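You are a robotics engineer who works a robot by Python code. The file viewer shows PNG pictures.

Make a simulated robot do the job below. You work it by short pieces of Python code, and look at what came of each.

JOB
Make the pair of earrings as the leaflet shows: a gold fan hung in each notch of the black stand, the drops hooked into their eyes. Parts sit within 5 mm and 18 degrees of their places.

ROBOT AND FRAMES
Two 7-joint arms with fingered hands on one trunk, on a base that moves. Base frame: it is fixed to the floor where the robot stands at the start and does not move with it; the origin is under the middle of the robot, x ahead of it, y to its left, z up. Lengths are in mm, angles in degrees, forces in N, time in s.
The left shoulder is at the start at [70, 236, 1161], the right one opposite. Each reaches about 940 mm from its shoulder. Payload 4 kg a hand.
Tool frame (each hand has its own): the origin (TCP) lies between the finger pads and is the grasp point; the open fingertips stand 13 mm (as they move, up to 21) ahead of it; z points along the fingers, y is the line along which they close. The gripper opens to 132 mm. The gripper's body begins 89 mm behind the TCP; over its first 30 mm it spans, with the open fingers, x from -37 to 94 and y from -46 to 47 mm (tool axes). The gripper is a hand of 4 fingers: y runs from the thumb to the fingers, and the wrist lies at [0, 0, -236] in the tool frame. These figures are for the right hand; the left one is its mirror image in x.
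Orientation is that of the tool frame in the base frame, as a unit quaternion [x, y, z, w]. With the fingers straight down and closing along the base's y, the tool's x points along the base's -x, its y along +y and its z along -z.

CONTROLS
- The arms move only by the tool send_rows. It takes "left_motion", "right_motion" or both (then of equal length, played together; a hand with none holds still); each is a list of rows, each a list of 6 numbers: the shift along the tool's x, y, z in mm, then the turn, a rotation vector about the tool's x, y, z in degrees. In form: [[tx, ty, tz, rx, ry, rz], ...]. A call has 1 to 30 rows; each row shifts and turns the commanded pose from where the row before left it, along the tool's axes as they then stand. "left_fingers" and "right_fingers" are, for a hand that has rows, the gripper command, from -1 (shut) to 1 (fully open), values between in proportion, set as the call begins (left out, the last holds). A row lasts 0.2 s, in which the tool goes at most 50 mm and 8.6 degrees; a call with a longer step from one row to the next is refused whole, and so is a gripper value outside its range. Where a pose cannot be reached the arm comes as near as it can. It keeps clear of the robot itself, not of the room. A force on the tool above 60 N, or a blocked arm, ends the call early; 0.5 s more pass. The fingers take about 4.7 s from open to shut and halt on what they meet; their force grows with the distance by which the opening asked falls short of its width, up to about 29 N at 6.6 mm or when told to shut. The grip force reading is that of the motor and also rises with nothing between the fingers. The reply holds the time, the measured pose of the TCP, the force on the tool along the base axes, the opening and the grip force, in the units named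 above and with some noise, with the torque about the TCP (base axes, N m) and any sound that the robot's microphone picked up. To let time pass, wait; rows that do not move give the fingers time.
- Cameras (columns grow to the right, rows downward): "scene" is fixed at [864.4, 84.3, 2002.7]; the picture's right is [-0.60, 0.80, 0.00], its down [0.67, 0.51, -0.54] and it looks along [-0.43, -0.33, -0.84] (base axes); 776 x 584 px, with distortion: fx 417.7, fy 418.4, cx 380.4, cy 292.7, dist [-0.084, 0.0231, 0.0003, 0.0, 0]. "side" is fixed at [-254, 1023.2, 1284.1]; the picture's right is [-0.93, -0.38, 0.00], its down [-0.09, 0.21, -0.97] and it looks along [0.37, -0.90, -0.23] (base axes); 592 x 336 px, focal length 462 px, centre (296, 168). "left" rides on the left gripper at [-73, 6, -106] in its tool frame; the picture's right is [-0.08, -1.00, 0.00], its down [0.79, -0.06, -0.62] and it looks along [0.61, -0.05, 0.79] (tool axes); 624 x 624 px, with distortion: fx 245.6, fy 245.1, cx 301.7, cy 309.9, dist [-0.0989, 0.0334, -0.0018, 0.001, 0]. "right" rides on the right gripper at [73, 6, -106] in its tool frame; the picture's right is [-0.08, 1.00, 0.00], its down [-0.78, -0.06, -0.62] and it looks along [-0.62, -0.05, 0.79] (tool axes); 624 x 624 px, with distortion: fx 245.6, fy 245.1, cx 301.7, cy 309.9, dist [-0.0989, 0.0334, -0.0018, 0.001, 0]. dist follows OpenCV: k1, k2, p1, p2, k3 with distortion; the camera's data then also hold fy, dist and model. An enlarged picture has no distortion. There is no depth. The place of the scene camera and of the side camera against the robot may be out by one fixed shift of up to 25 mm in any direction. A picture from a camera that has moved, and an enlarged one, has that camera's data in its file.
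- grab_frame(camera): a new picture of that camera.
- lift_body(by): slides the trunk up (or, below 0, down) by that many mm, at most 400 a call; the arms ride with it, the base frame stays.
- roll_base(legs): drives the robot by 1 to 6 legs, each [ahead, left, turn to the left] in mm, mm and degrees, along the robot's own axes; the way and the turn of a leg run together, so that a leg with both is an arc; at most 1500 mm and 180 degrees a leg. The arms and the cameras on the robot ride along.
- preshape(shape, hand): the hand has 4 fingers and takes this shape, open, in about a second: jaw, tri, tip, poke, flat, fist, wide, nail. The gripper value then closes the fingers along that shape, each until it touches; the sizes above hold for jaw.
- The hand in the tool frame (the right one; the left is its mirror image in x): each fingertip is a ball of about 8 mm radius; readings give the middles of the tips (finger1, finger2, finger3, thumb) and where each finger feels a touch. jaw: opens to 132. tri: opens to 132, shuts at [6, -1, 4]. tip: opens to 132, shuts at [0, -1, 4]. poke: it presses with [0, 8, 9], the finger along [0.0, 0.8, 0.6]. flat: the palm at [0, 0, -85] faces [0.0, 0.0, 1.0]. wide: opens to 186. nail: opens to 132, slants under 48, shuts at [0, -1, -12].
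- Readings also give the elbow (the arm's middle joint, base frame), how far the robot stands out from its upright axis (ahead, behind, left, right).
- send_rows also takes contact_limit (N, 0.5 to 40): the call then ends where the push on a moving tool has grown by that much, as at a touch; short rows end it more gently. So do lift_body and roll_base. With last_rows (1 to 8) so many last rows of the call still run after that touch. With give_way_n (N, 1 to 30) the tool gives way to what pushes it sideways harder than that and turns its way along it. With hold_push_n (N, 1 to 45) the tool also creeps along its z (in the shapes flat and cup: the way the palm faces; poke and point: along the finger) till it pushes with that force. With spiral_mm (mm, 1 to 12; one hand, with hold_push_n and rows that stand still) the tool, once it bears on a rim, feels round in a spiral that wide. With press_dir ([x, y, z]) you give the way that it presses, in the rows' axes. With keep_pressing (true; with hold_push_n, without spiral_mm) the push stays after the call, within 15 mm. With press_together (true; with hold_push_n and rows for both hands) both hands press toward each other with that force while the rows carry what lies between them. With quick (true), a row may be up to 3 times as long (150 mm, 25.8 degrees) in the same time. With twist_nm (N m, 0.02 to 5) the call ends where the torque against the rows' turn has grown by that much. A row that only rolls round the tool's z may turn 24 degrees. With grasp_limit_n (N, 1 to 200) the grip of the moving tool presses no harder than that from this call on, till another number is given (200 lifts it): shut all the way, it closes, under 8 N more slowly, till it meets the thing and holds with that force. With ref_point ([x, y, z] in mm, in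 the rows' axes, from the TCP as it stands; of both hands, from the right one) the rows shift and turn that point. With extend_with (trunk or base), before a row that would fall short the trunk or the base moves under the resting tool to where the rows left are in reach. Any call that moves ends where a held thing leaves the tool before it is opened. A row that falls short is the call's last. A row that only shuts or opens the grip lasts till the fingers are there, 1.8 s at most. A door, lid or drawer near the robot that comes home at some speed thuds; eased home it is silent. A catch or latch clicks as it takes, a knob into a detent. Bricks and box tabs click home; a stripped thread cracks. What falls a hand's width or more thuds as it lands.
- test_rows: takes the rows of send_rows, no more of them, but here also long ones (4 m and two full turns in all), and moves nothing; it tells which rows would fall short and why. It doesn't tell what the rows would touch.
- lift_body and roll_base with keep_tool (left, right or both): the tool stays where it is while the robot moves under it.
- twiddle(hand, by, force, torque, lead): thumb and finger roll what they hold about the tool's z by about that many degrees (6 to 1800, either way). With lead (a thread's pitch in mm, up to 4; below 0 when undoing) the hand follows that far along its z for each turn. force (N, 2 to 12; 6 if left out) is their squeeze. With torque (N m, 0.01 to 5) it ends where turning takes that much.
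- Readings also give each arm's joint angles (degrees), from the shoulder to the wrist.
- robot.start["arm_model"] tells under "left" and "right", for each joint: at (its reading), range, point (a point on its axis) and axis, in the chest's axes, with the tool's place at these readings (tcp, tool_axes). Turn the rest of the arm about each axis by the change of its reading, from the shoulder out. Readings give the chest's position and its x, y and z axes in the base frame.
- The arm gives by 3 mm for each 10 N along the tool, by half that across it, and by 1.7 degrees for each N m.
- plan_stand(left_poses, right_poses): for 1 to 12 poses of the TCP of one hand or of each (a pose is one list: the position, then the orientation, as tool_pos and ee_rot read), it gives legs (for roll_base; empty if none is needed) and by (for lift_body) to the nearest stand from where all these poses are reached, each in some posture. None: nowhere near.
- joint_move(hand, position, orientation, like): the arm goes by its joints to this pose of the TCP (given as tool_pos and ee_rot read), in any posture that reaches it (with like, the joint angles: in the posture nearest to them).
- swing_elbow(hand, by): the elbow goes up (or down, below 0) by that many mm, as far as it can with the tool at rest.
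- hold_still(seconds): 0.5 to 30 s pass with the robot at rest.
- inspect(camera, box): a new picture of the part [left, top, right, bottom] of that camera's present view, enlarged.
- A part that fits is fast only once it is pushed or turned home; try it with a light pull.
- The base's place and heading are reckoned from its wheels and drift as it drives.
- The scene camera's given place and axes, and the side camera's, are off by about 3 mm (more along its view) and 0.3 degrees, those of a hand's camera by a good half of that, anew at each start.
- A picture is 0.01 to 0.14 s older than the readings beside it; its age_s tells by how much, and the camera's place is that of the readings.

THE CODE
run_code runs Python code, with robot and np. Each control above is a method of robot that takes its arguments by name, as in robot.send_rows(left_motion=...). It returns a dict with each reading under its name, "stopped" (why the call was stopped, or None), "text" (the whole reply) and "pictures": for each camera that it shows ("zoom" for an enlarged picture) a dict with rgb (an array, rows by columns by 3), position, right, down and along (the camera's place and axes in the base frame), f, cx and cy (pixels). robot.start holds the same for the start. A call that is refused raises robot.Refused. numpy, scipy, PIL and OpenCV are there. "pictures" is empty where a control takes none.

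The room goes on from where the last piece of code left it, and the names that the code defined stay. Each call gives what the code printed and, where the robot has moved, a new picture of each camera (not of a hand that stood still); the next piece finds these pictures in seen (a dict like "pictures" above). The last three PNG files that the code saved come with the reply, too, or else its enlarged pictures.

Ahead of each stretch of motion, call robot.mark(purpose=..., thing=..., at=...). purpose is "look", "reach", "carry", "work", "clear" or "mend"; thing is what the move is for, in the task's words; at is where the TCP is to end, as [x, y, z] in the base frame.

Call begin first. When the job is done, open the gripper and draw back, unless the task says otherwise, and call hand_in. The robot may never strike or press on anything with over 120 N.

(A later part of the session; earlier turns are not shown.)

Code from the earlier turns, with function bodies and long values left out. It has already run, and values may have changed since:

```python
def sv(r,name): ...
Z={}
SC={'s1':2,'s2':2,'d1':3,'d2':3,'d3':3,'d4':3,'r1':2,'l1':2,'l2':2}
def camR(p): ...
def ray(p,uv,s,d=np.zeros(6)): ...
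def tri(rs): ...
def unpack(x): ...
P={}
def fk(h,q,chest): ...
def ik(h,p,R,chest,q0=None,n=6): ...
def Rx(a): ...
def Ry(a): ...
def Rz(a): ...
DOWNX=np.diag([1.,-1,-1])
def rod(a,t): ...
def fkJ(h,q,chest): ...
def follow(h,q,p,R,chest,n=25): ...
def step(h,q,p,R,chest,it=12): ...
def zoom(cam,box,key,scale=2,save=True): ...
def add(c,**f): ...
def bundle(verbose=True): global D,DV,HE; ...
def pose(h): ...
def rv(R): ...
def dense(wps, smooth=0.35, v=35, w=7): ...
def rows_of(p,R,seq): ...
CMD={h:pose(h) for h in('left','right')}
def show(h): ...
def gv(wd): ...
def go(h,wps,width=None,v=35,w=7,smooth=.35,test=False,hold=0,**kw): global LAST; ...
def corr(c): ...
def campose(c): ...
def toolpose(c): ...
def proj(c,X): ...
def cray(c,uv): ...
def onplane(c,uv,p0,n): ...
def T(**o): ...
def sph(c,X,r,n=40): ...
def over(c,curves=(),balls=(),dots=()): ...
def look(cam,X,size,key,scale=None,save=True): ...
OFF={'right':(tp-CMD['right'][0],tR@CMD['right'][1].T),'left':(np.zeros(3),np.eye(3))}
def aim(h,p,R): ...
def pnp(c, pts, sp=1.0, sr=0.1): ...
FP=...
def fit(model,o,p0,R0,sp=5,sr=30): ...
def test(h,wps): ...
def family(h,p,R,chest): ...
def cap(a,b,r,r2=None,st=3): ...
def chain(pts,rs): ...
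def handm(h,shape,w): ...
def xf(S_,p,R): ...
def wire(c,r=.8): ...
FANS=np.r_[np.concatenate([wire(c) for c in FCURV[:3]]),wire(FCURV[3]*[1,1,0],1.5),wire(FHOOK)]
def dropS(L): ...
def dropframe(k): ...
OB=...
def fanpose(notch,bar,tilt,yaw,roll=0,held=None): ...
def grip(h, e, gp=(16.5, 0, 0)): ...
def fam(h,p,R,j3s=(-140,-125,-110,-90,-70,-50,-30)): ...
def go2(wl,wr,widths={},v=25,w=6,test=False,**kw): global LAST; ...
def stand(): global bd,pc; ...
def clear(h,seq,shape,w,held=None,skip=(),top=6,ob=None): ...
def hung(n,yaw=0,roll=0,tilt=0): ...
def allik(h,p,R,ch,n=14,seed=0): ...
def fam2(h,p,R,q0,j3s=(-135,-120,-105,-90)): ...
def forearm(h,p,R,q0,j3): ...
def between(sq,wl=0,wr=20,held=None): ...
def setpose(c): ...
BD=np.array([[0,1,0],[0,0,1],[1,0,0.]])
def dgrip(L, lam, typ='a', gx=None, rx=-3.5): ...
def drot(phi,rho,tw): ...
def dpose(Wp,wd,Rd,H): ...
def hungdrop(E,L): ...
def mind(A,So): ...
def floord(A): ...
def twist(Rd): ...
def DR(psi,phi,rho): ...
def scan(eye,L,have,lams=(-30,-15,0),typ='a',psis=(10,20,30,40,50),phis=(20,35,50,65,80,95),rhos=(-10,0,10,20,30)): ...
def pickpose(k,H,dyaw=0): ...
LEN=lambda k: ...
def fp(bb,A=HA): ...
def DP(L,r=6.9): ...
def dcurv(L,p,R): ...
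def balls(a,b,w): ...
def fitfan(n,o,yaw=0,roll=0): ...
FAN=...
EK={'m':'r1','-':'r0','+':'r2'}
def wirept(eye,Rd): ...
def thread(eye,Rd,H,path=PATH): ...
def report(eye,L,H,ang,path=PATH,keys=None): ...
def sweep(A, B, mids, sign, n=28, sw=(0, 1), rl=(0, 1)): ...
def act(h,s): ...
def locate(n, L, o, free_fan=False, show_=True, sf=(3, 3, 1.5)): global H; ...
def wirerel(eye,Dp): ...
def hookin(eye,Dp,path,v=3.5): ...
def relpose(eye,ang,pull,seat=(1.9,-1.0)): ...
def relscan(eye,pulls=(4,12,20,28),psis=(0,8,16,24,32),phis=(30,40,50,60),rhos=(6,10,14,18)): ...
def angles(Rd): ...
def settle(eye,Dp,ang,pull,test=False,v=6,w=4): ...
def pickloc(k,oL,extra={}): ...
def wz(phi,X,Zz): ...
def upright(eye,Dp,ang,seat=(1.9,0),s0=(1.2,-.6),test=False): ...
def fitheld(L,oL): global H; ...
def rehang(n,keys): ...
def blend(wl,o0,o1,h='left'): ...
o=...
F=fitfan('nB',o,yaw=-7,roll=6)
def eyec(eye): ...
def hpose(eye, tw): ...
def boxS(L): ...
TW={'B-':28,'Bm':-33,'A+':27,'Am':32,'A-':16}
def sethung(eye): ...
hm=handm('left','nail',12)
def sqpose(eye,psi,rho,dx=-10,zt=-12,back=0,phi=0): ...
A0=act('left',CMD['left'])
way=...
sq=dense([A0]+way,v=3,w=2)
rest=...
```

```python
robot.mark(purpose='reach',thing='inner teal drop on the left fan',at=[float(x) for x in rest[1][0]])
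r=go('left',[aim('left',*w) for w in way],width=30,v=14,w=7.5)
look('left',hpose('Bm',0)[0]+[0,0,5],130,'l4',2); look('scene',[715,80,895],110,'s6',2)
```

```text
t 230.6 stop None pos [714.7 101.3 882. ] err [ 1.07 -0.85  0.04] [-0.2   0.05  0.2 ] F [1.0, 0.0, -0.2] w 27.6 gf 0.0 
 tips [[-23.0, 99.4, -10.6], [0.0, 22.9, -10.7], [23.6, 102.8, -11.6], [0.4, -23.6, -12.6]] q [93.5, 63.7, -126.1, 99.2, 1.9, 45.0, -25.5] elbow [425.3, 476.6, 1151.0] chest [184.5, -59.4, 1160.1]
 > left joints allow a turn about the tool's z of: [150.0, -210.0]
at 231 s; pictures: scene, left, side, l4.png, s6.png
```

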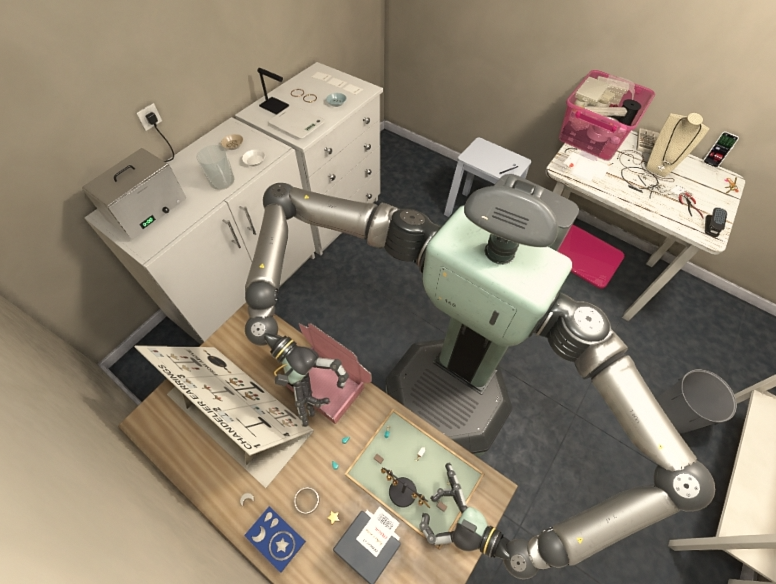

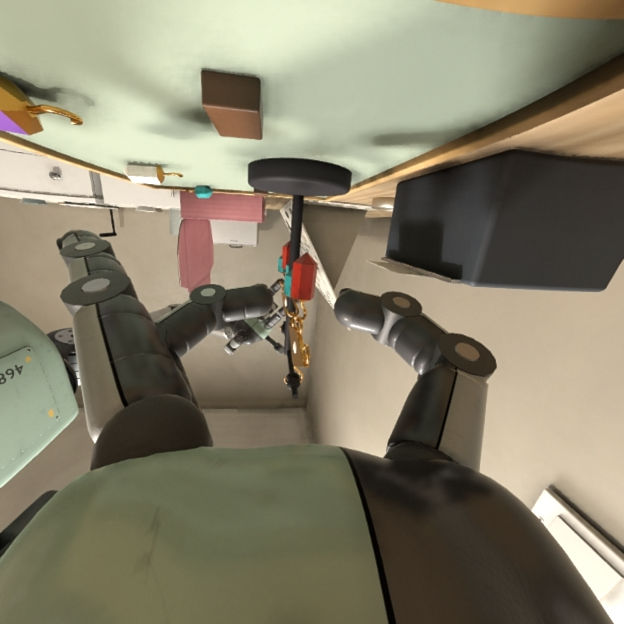

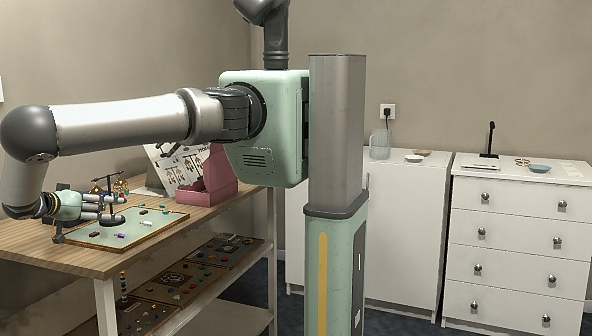

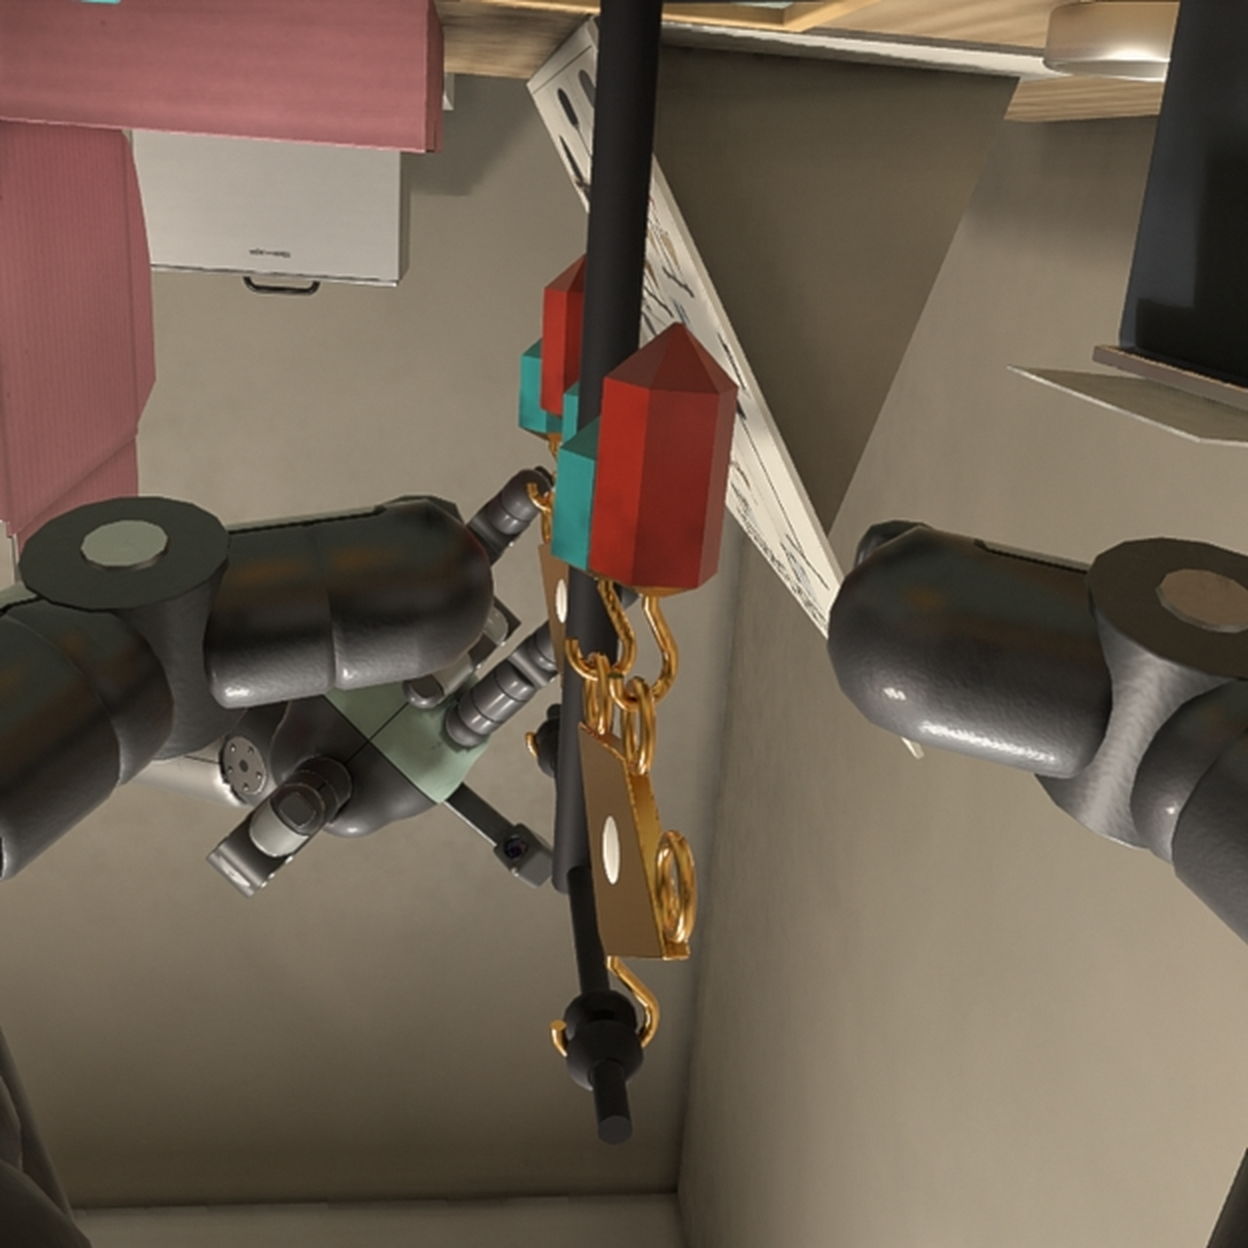

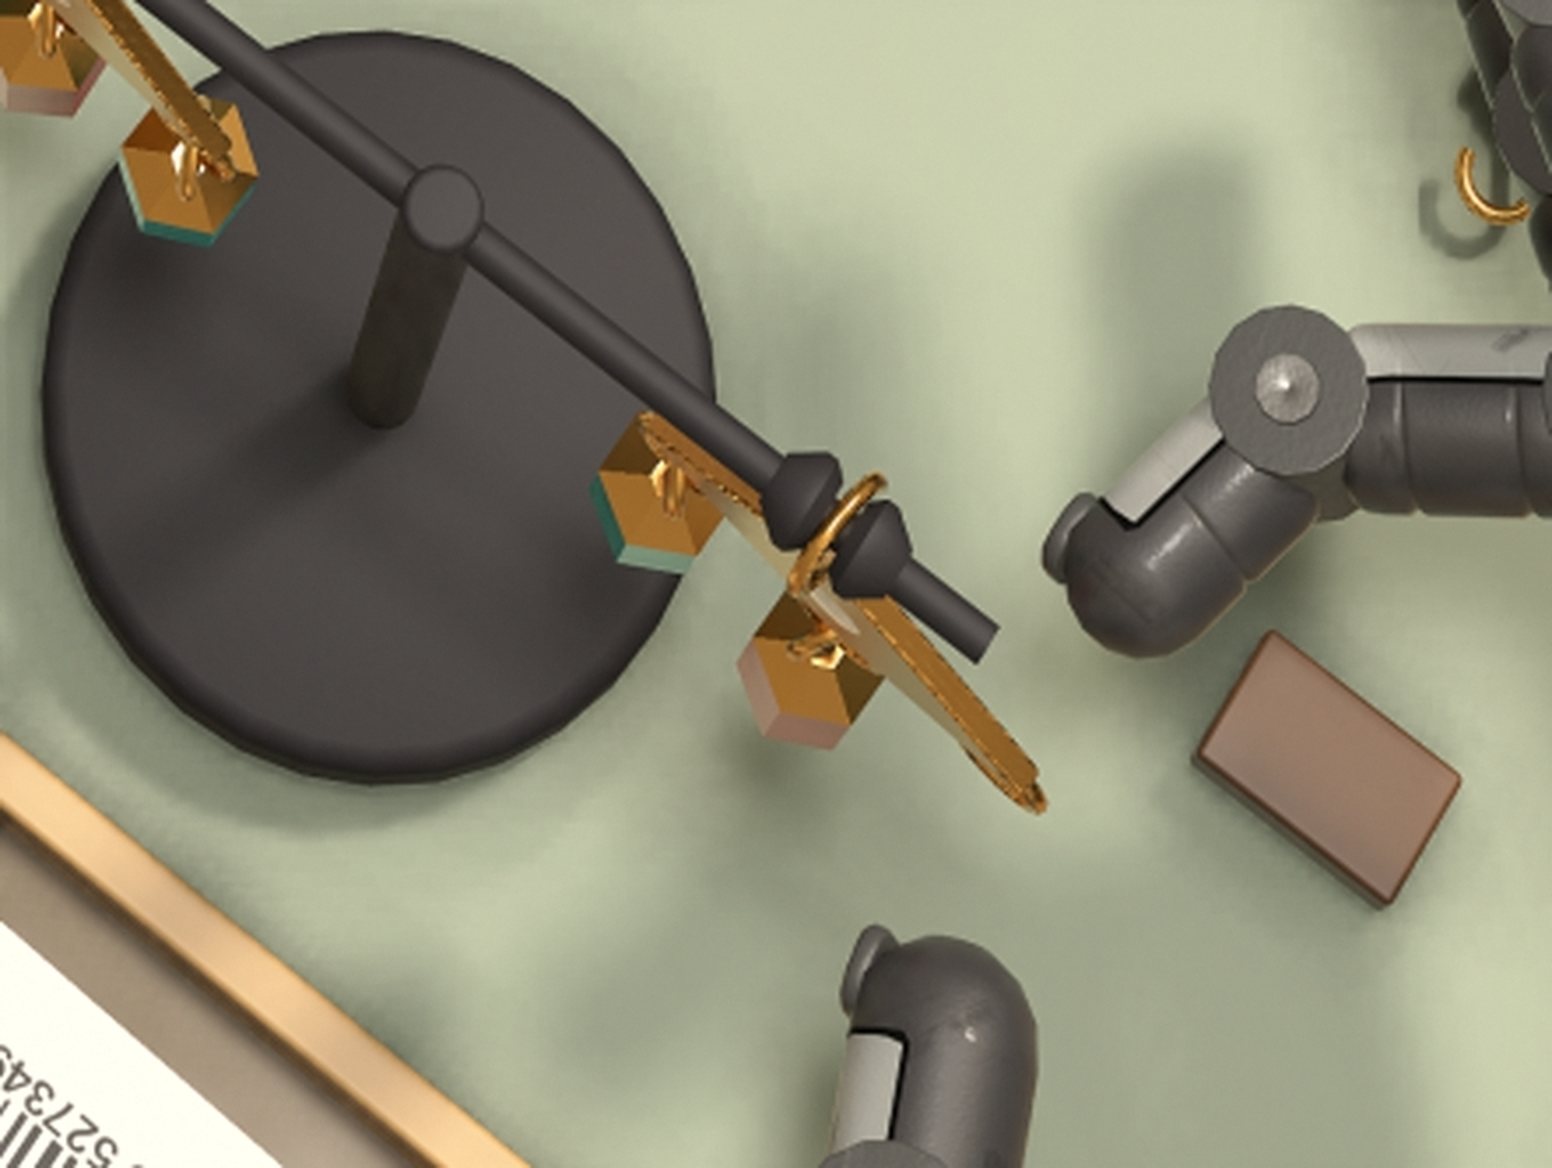

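```python
def balls(h):
    p,R=act(h,CMD[h]); t=np.array(Z['l4' if h=='left' else 'r12']['tips']); return p+R@t[1],p+R@t[3]
def back(c,uv,z):
    from scipy.optimize import least_squares as ls
    s=ls(lambda x: proj(c,[x[0],x[1],z]).ravel()-np.array(uv,float),[715,50]); return np.array([*s.x,z])
print(Z['l4']['tips'])
bf,bt=balls('left'); print(bf,bt, back('s6',(1143,581),bf[2]),back('s6',(947,1026),bt[2]))
P['_rt']=hpose('Bm',0)[0]+[0,0,-29]; P['_fe']=FAN['B'][0]+FAN['B'][1]@np.array(FP['end']); P['_c2']=FAN['B'][0]+FAN['B'][1]@np.array(FP['c2'])
print(OFF['left'][0]); pnp('l4',{'endB':(614,1129),'_rt':(679,322),'_fe':(557,1025),'_c2':(661,957)}); print(OFF['left'][0])
bf,bt=balls('left'); print(bf,bt)
print(back('s6',(664,491),892.8),back('s6',(819,657),888.2))
```

```text
[[-23.   99.4 -10.6]
 [  0.   22.9 -10.7]
 [ 23.6 102.8 -11.6]
 [  0.4 -23.6 -12.6]]
[691.03 111.04 885.75] [737.1  117.55 886.75] [690.53 109.95 885.75] [735.14 115.84 886.75]
[1.24 1.21 0.31]
pnp [-2.58  1.65 -1.58 -0.06  0.27 -0.07] res mm 0.7869996001958605
tool [712.9  104.05 880.97] off [-0.73  1.9  -0.98] [-0.28  0.25 -0.01]
[-0.73  1.9  -0.98]
[689.12 111.85 884.52] [735.22 118.15 885.29]
[713.51  67.1  892.8 ] [715.96  87.79 888.2 ]
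at 231 s; pictures: none, as the robot has not moved
```

```python
OFF['left']=(np.array([-0.9,0.7,-0.5]),OFF['left'][1])
w1=sqpose('Bm',7,19,dx=-5); w2=sqpose('B-',13,19)
w1=(w1[0]+[0.6,0,0],w1[1])
r=go('left',[aim('left',*w1),aim('left',*w2)],v=8,w=4)
look('left',hpose('B-',0)[0]+[0,0,0],110,'l4',2); look('scene',[715,72,895],100,'s6',2)
```

```text
t 232.4 stop None pos [716.4  55.5 881.2] err [ 1.56  0.4  -1.18] [0.1  0.04 0.34] F [-0.4, -0.7, -0.3] w 27.6 gf 0.1 
 tips [[-23.0, 99.4, -10.6], [0.0, 22.9, -10.7], [23.6, 102.8, -11.6], [0.4, -23.6, -12.6]] q [91.1, 63.4, -123.5, 107.6, 3.5, 29.0, -22.9] elbow [430.0, 475.6, 1148.3] chest [184.4, -59.6, 1160.1]
 > left joints allow a turn about the tool's z of: [150.0, -200.0]
at 232 s; pictures: scene, left, side, l4.png, s6.png
```

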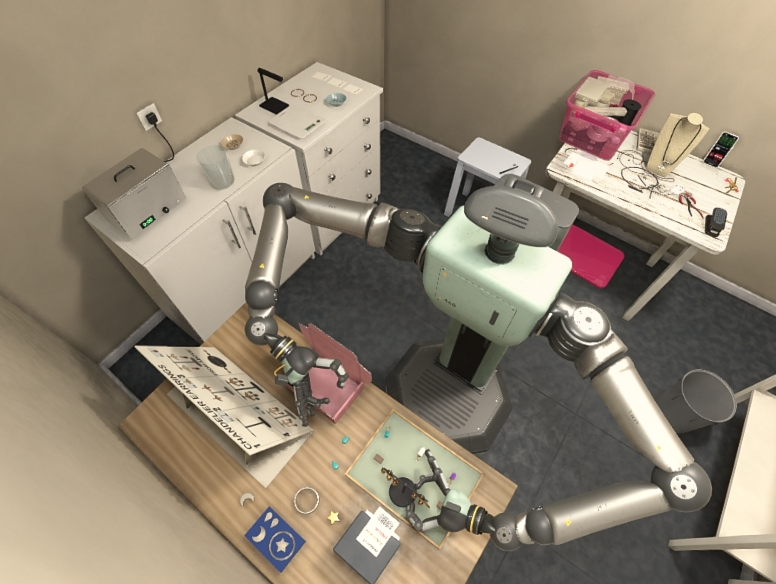

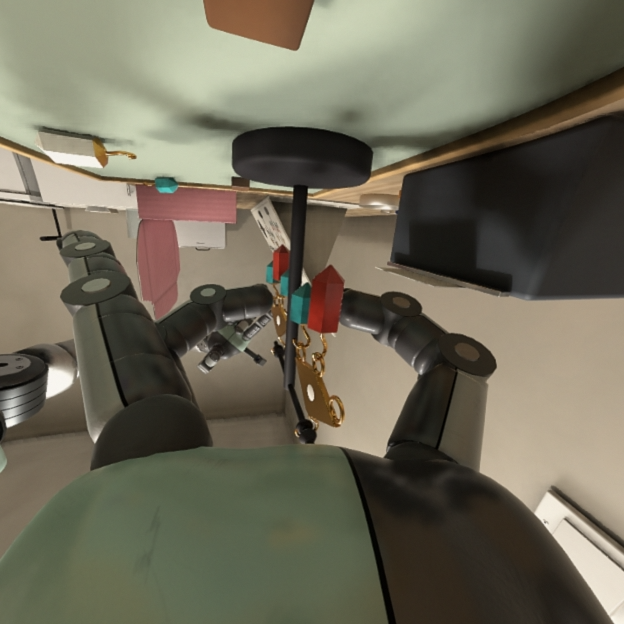

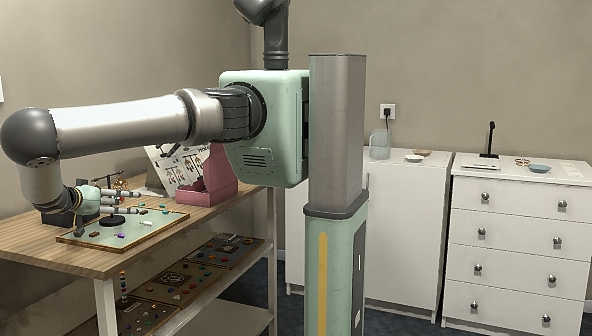

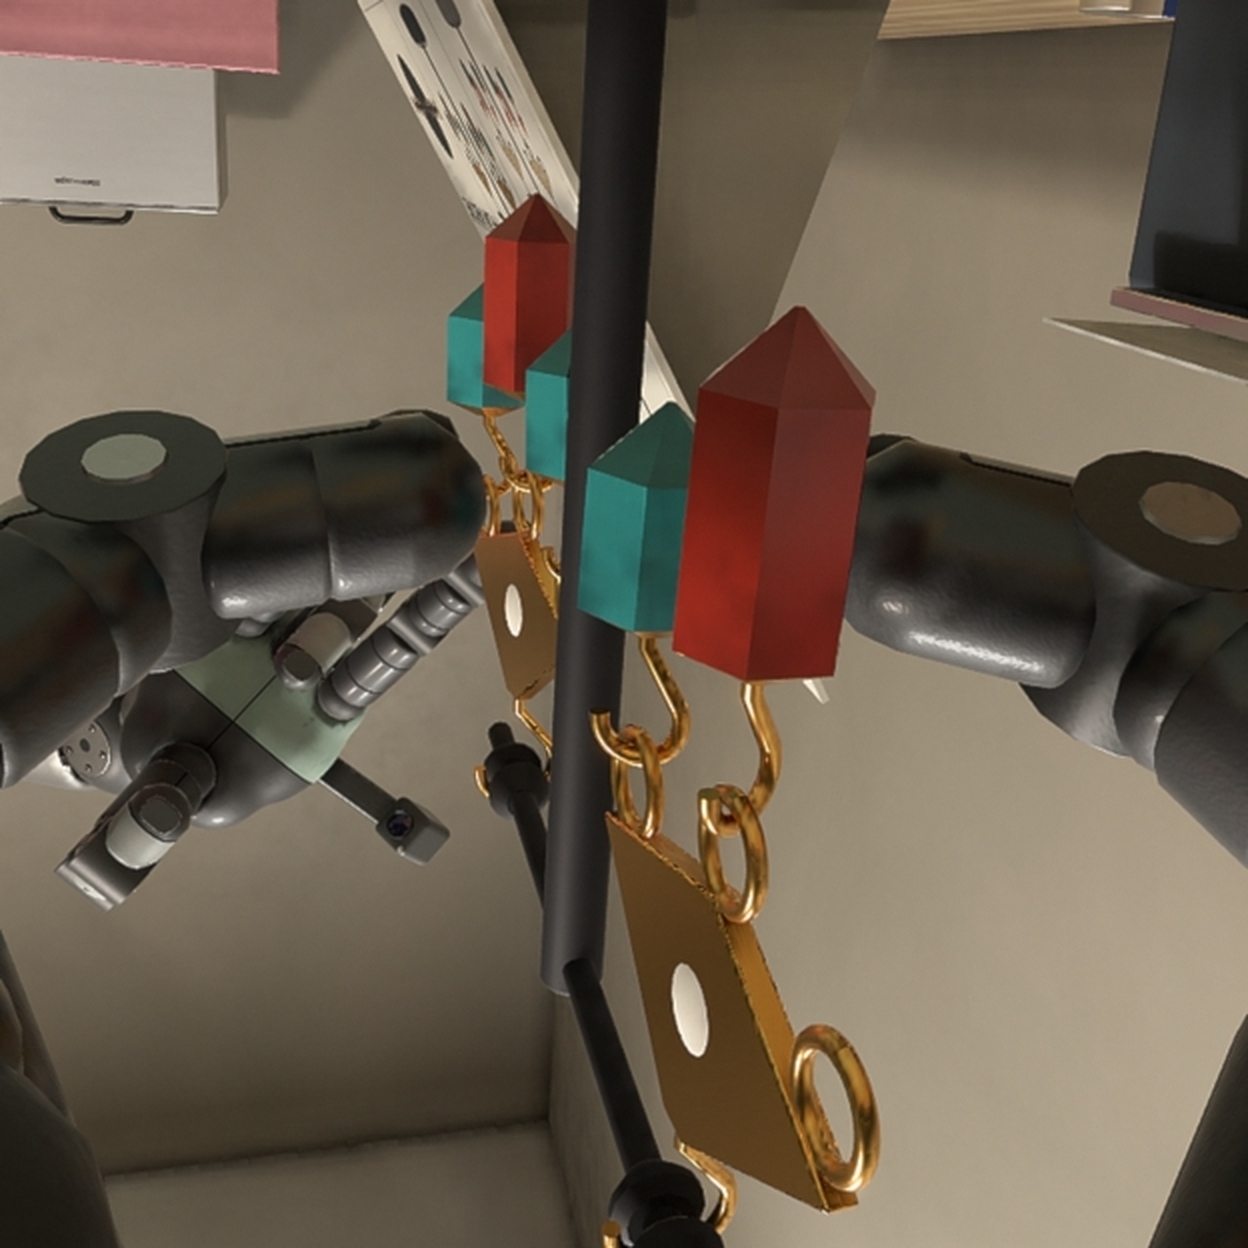

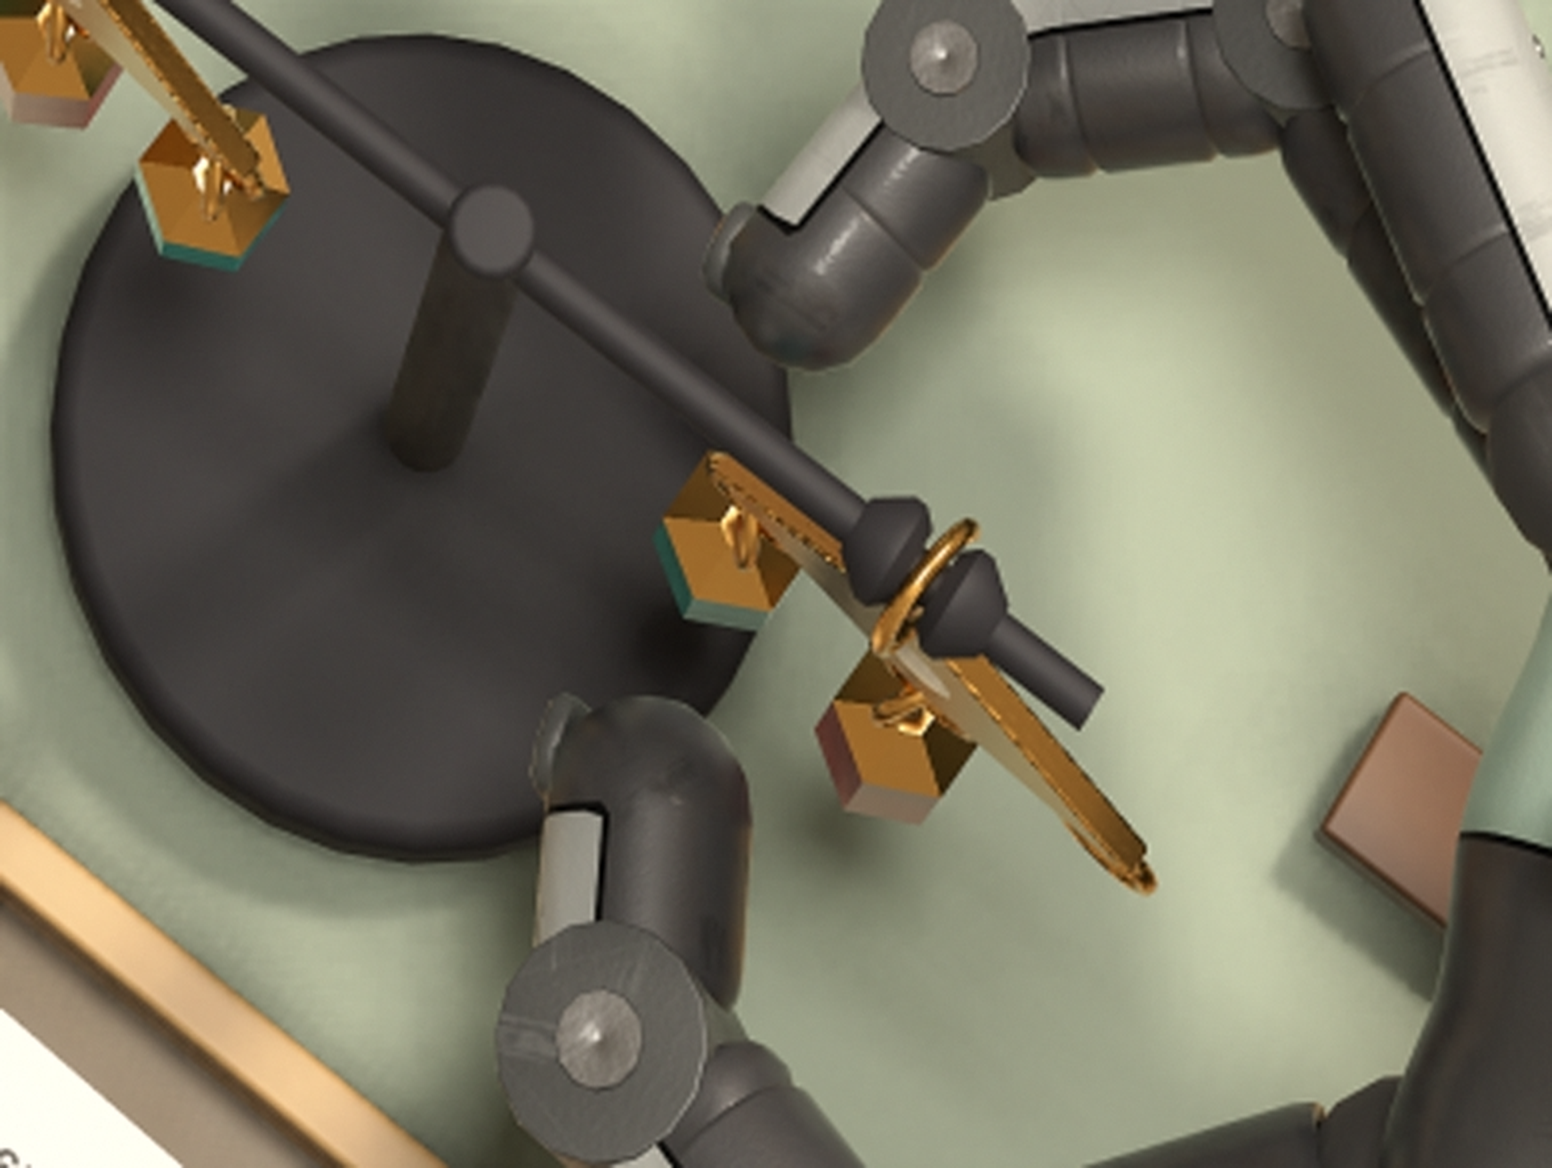

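```python
c0=CMD['left']
r=go('left',[c0],width=0,hold=4,grasp_limit_n=2)
look('left',hpose('B-',0)[0]+[0,0,0],110,'l4',2); look('scene',[715,72,895],100,'s6',2)
```

```text
t 234.8 stop None pos [716.4  55.5 881.6] err [ 1.56  0.4  -0.78] [0.1  0.04 0.34] F [0.5, 0.0, 0.0] w 9.3 gf 1.9 
 tips [[-22.8, 98.7, -7.8], [0.4, 11.0, -10.6], [22.6, 95.1, -7.0], [0.2, -16.4, -13.0]] q [91.1, 63.4, -123.5, 107.6, 3.5, 29.1, -22.9] elbow [430.0, 475.6, 1148.3] chest [184.4, -59.5, 1160.1]
 > left_mean force: [-0.08, -0.04, 0.04]
 > left_touch: [-, [-0.1, 5.1, -10.6], -, [-1.4, -8.1, -13.4]]
 > right_mean force: [-0.18, 0.09, 0.07]
 > left joints allow a turn about the tool's z of: [150.0, -200.0]
at 235 s; pictures: scene, left, side, l4.png, s6.png
```

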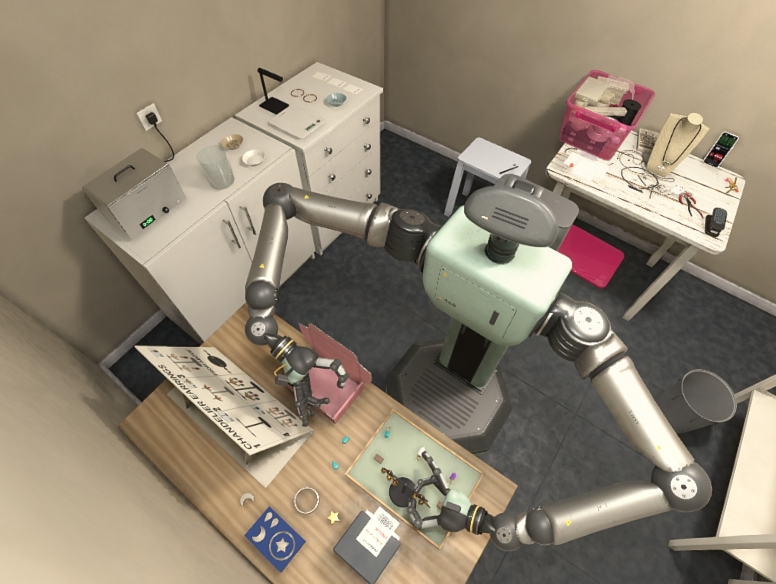

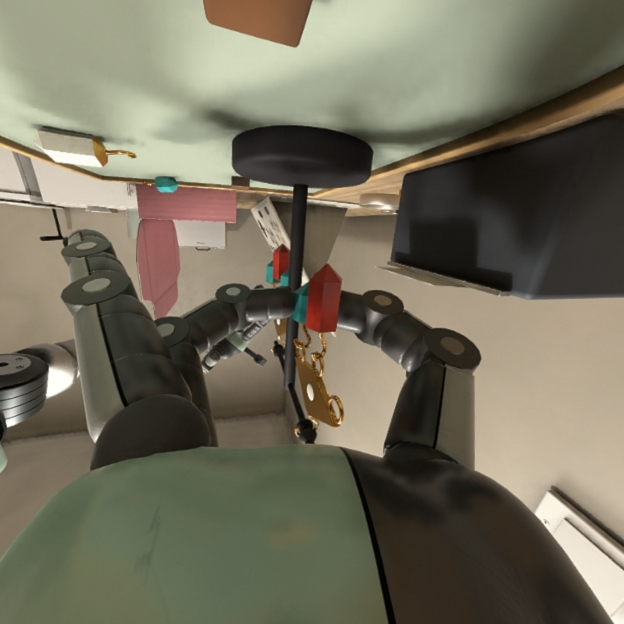

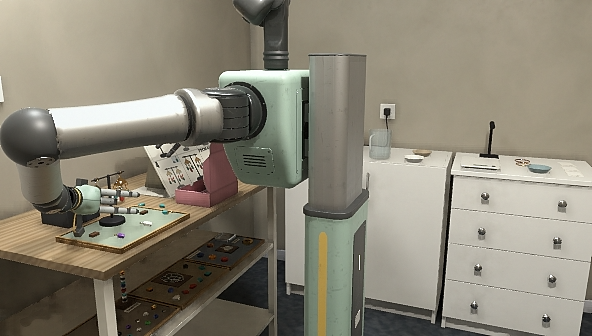

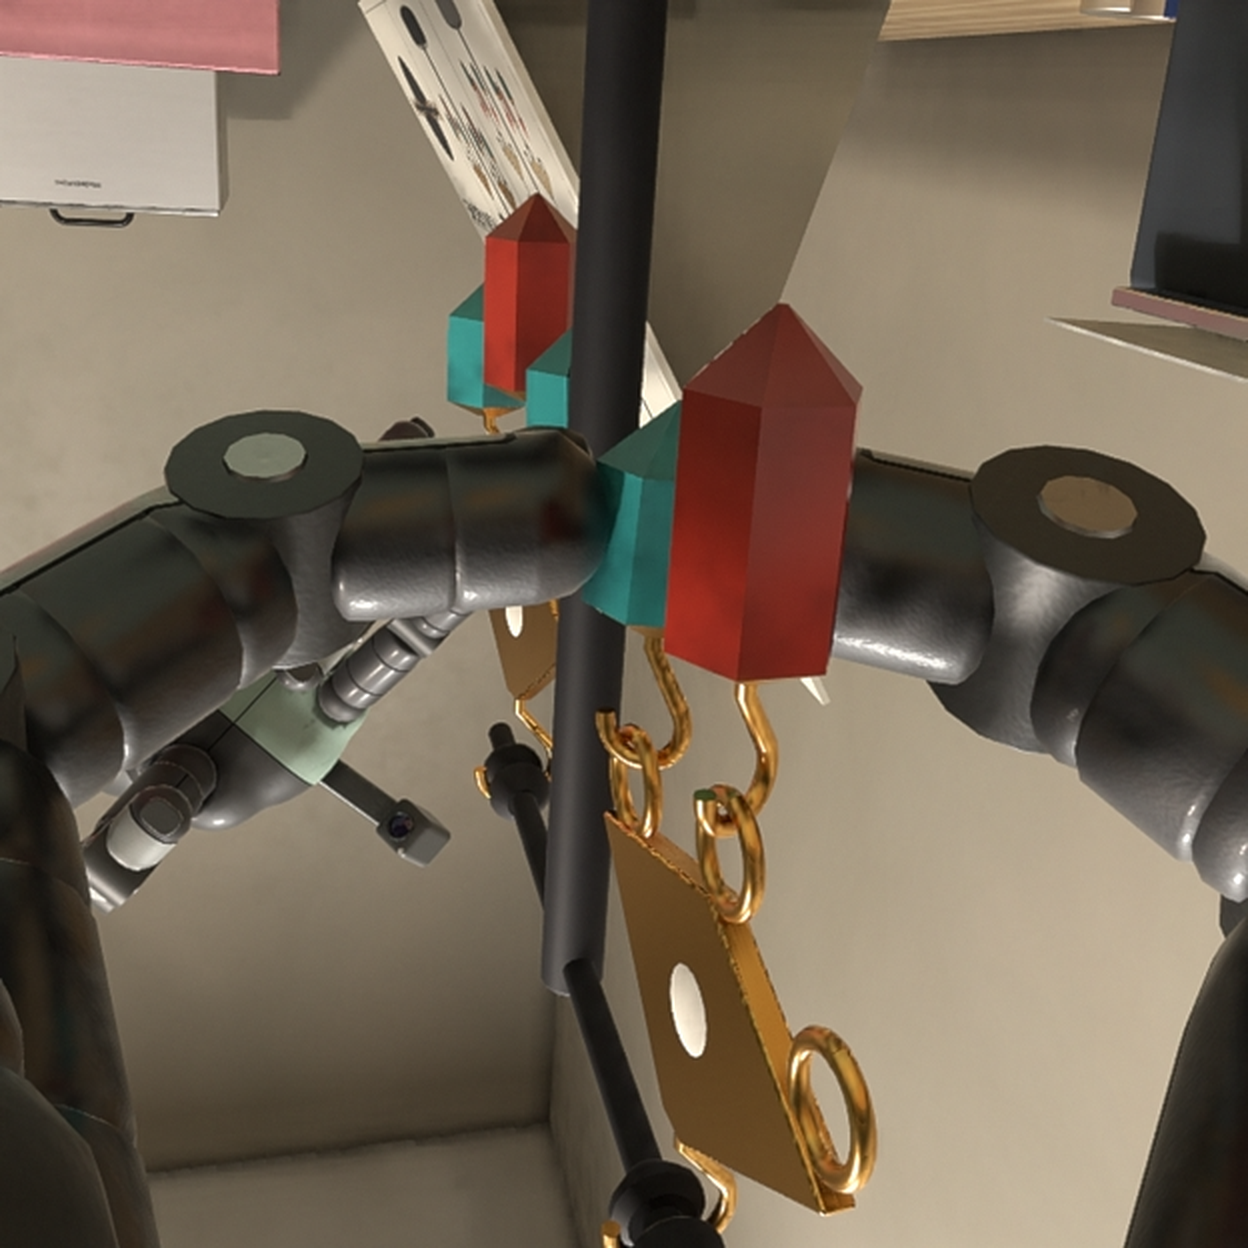

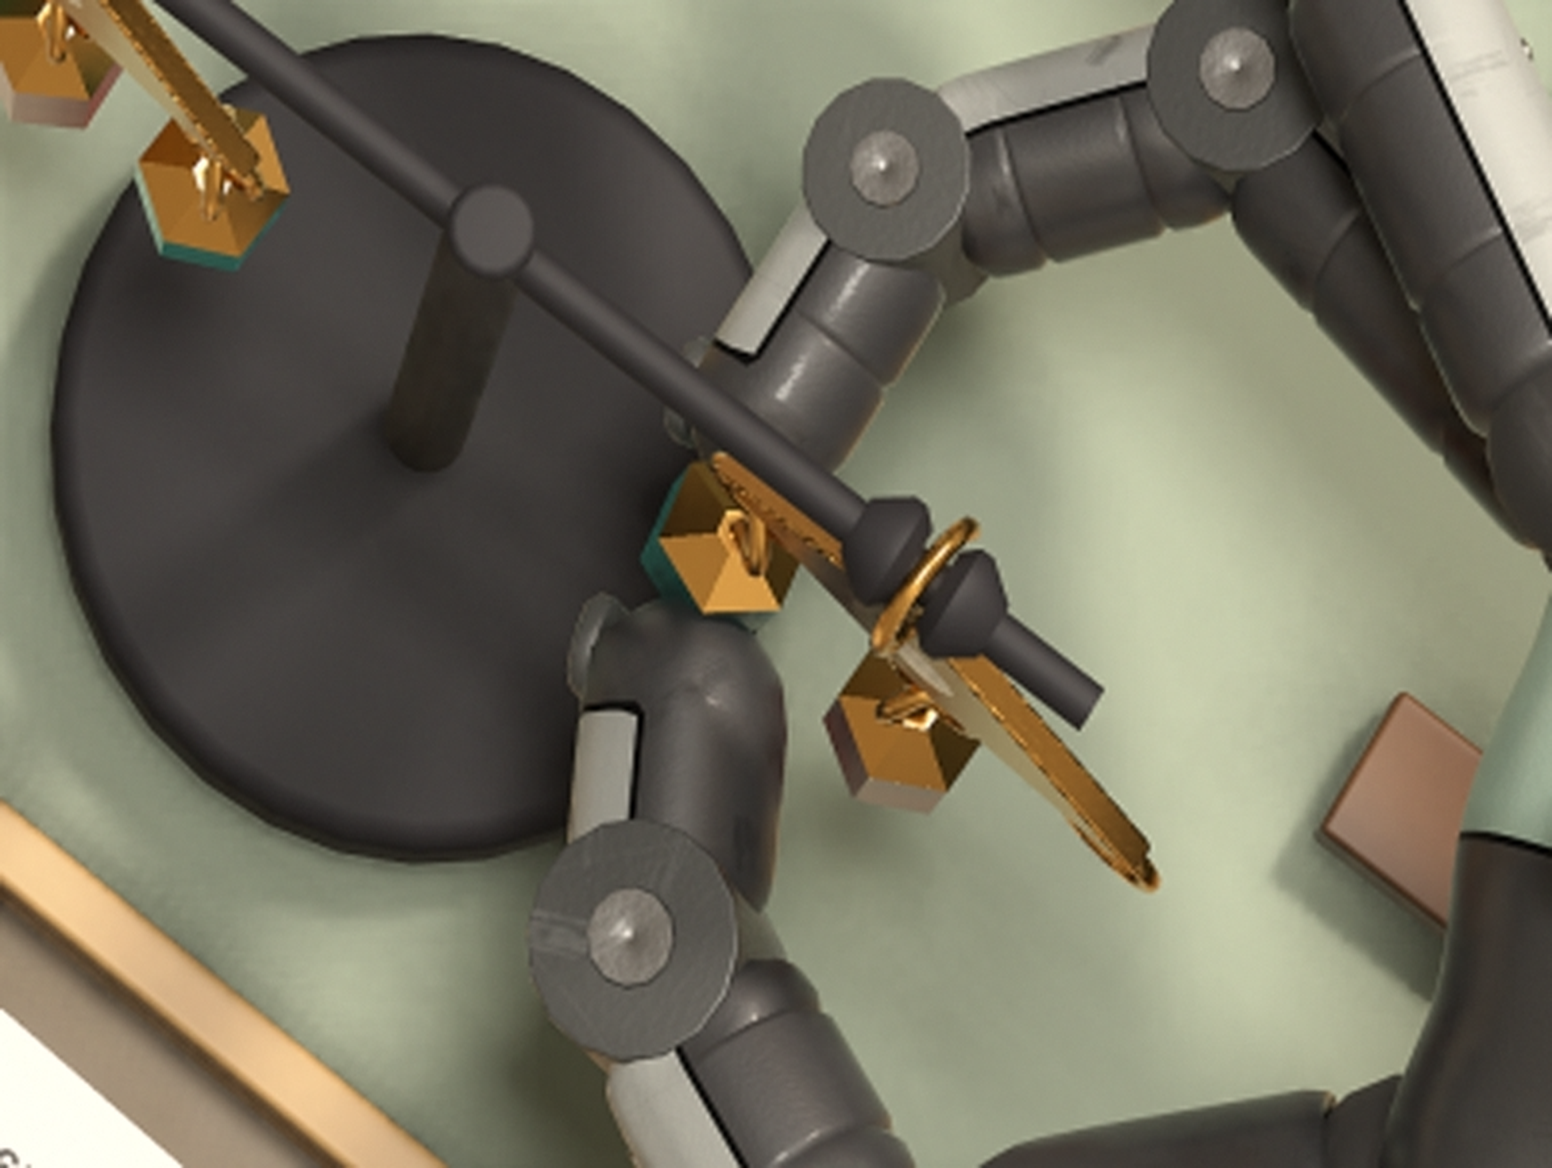

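```python
def turnpath(h,c,da,lift=1.2,n=4,end=None):
    p0,R0=act(h,CMD[h]); out=[]
    for i in range(1,n+1):
        Q=Rz(da*i/n); l=lift if (i<n or end is None) else end
        out.append((c+Q@(p0-c)+[0,0,l],Q@R0))
    return out
cax=hpose('B-',0)[0]+[0.3,0.5,0]
tp=turnpath('left',cax,-41)
clear('left',tp,'nail',10,skip=('hungB-',)); clear('left',tp[-1:],'nail',26,skip=('hungB-',))
_=go('left',[aim('left',*w) for w in tp],v=6,w=5,test=True)
b=OB['box']; print(b[:,:3].min(0),b[:,:3].max(0),np.unique(b[:,3]))
```

```text
4 [('thumb-hungBm', 4.8, 0), ('fing-hungBm', 5.2, 3), ('cam-rim', 10.3, 3), ('thumb-box', 11.1, 3), ('thumb-post', 12.9, 3), ('thumb-hungB', 13.8, 3)]
1 [('fing-hungBm', 9.0, 0), ('thumb-box', 9.6, 0), ('cam-rim', 10.3, 0), ('thumb-post', 13.1, 0), ('cam-floor', 14.9, 0), ('thumb-hungBm', 16.4, 0)]
10 every row is in reach
left fingertips at the last pose, as now bent (base frame): [[628.0, 116.0, 864.0], [703.0, 71.0, 887.0], [624.0, 100.0, 907.0], [728.0, 60.0, 888.0]]
[785  -9 815] [845  95 876] [2 4]
at 235 s; pictures: scene, side
```

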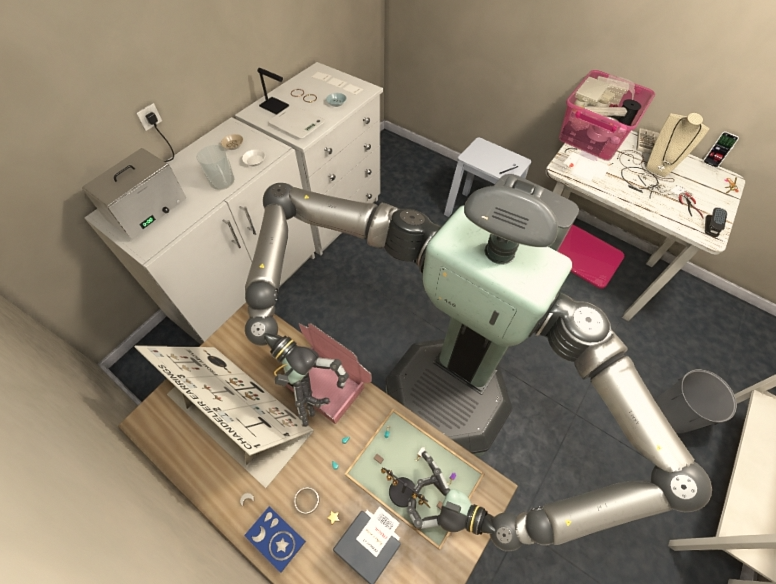

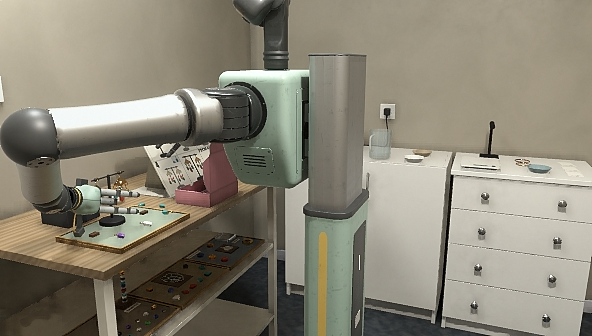

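```python
robot.mark(purpose='work',thing='inner teal drop on the left fan',at=[float(x) for x in tp[-1][0]])
r=go('left',[aim('left',*w) for w in tp],v=6,w=4)
look('left',hpose('B-',0)[0]+[0,0,0],110,'l4',2); look('scene',[715,72,895],100,'s6',2)
```

```text
t 237.5 stop None pos [706.9  55.3 884.5] err [ 0.09 -1.99  0.92] [-0.28  0.42  0.34] F [0.9, 0.2, -0.9] w 9.3 gf 1.9 
 tips [[-22.8, 98.7, -7.8], [0.4, 11.0, -10.6], [22.6, 95.1, -7.0], [0.2, -16.4, -13.0]] q [93.9, 39.7, -128.8, 75.5, -2.8, 77.1, -34.9] elbow [535.9, 377.7, 1161.4] chest [183.1, -61.3, 1160.6]
 > left_touch: [-, [-0.4, 4.7, -10.8], -, [-1.6, -8.6, -12.6]]
 > left joints allow a turn about the tool's z of: [200.0, -270.0]
at 238 s; pictures: scene, left, side, l4.png, s6.png
```

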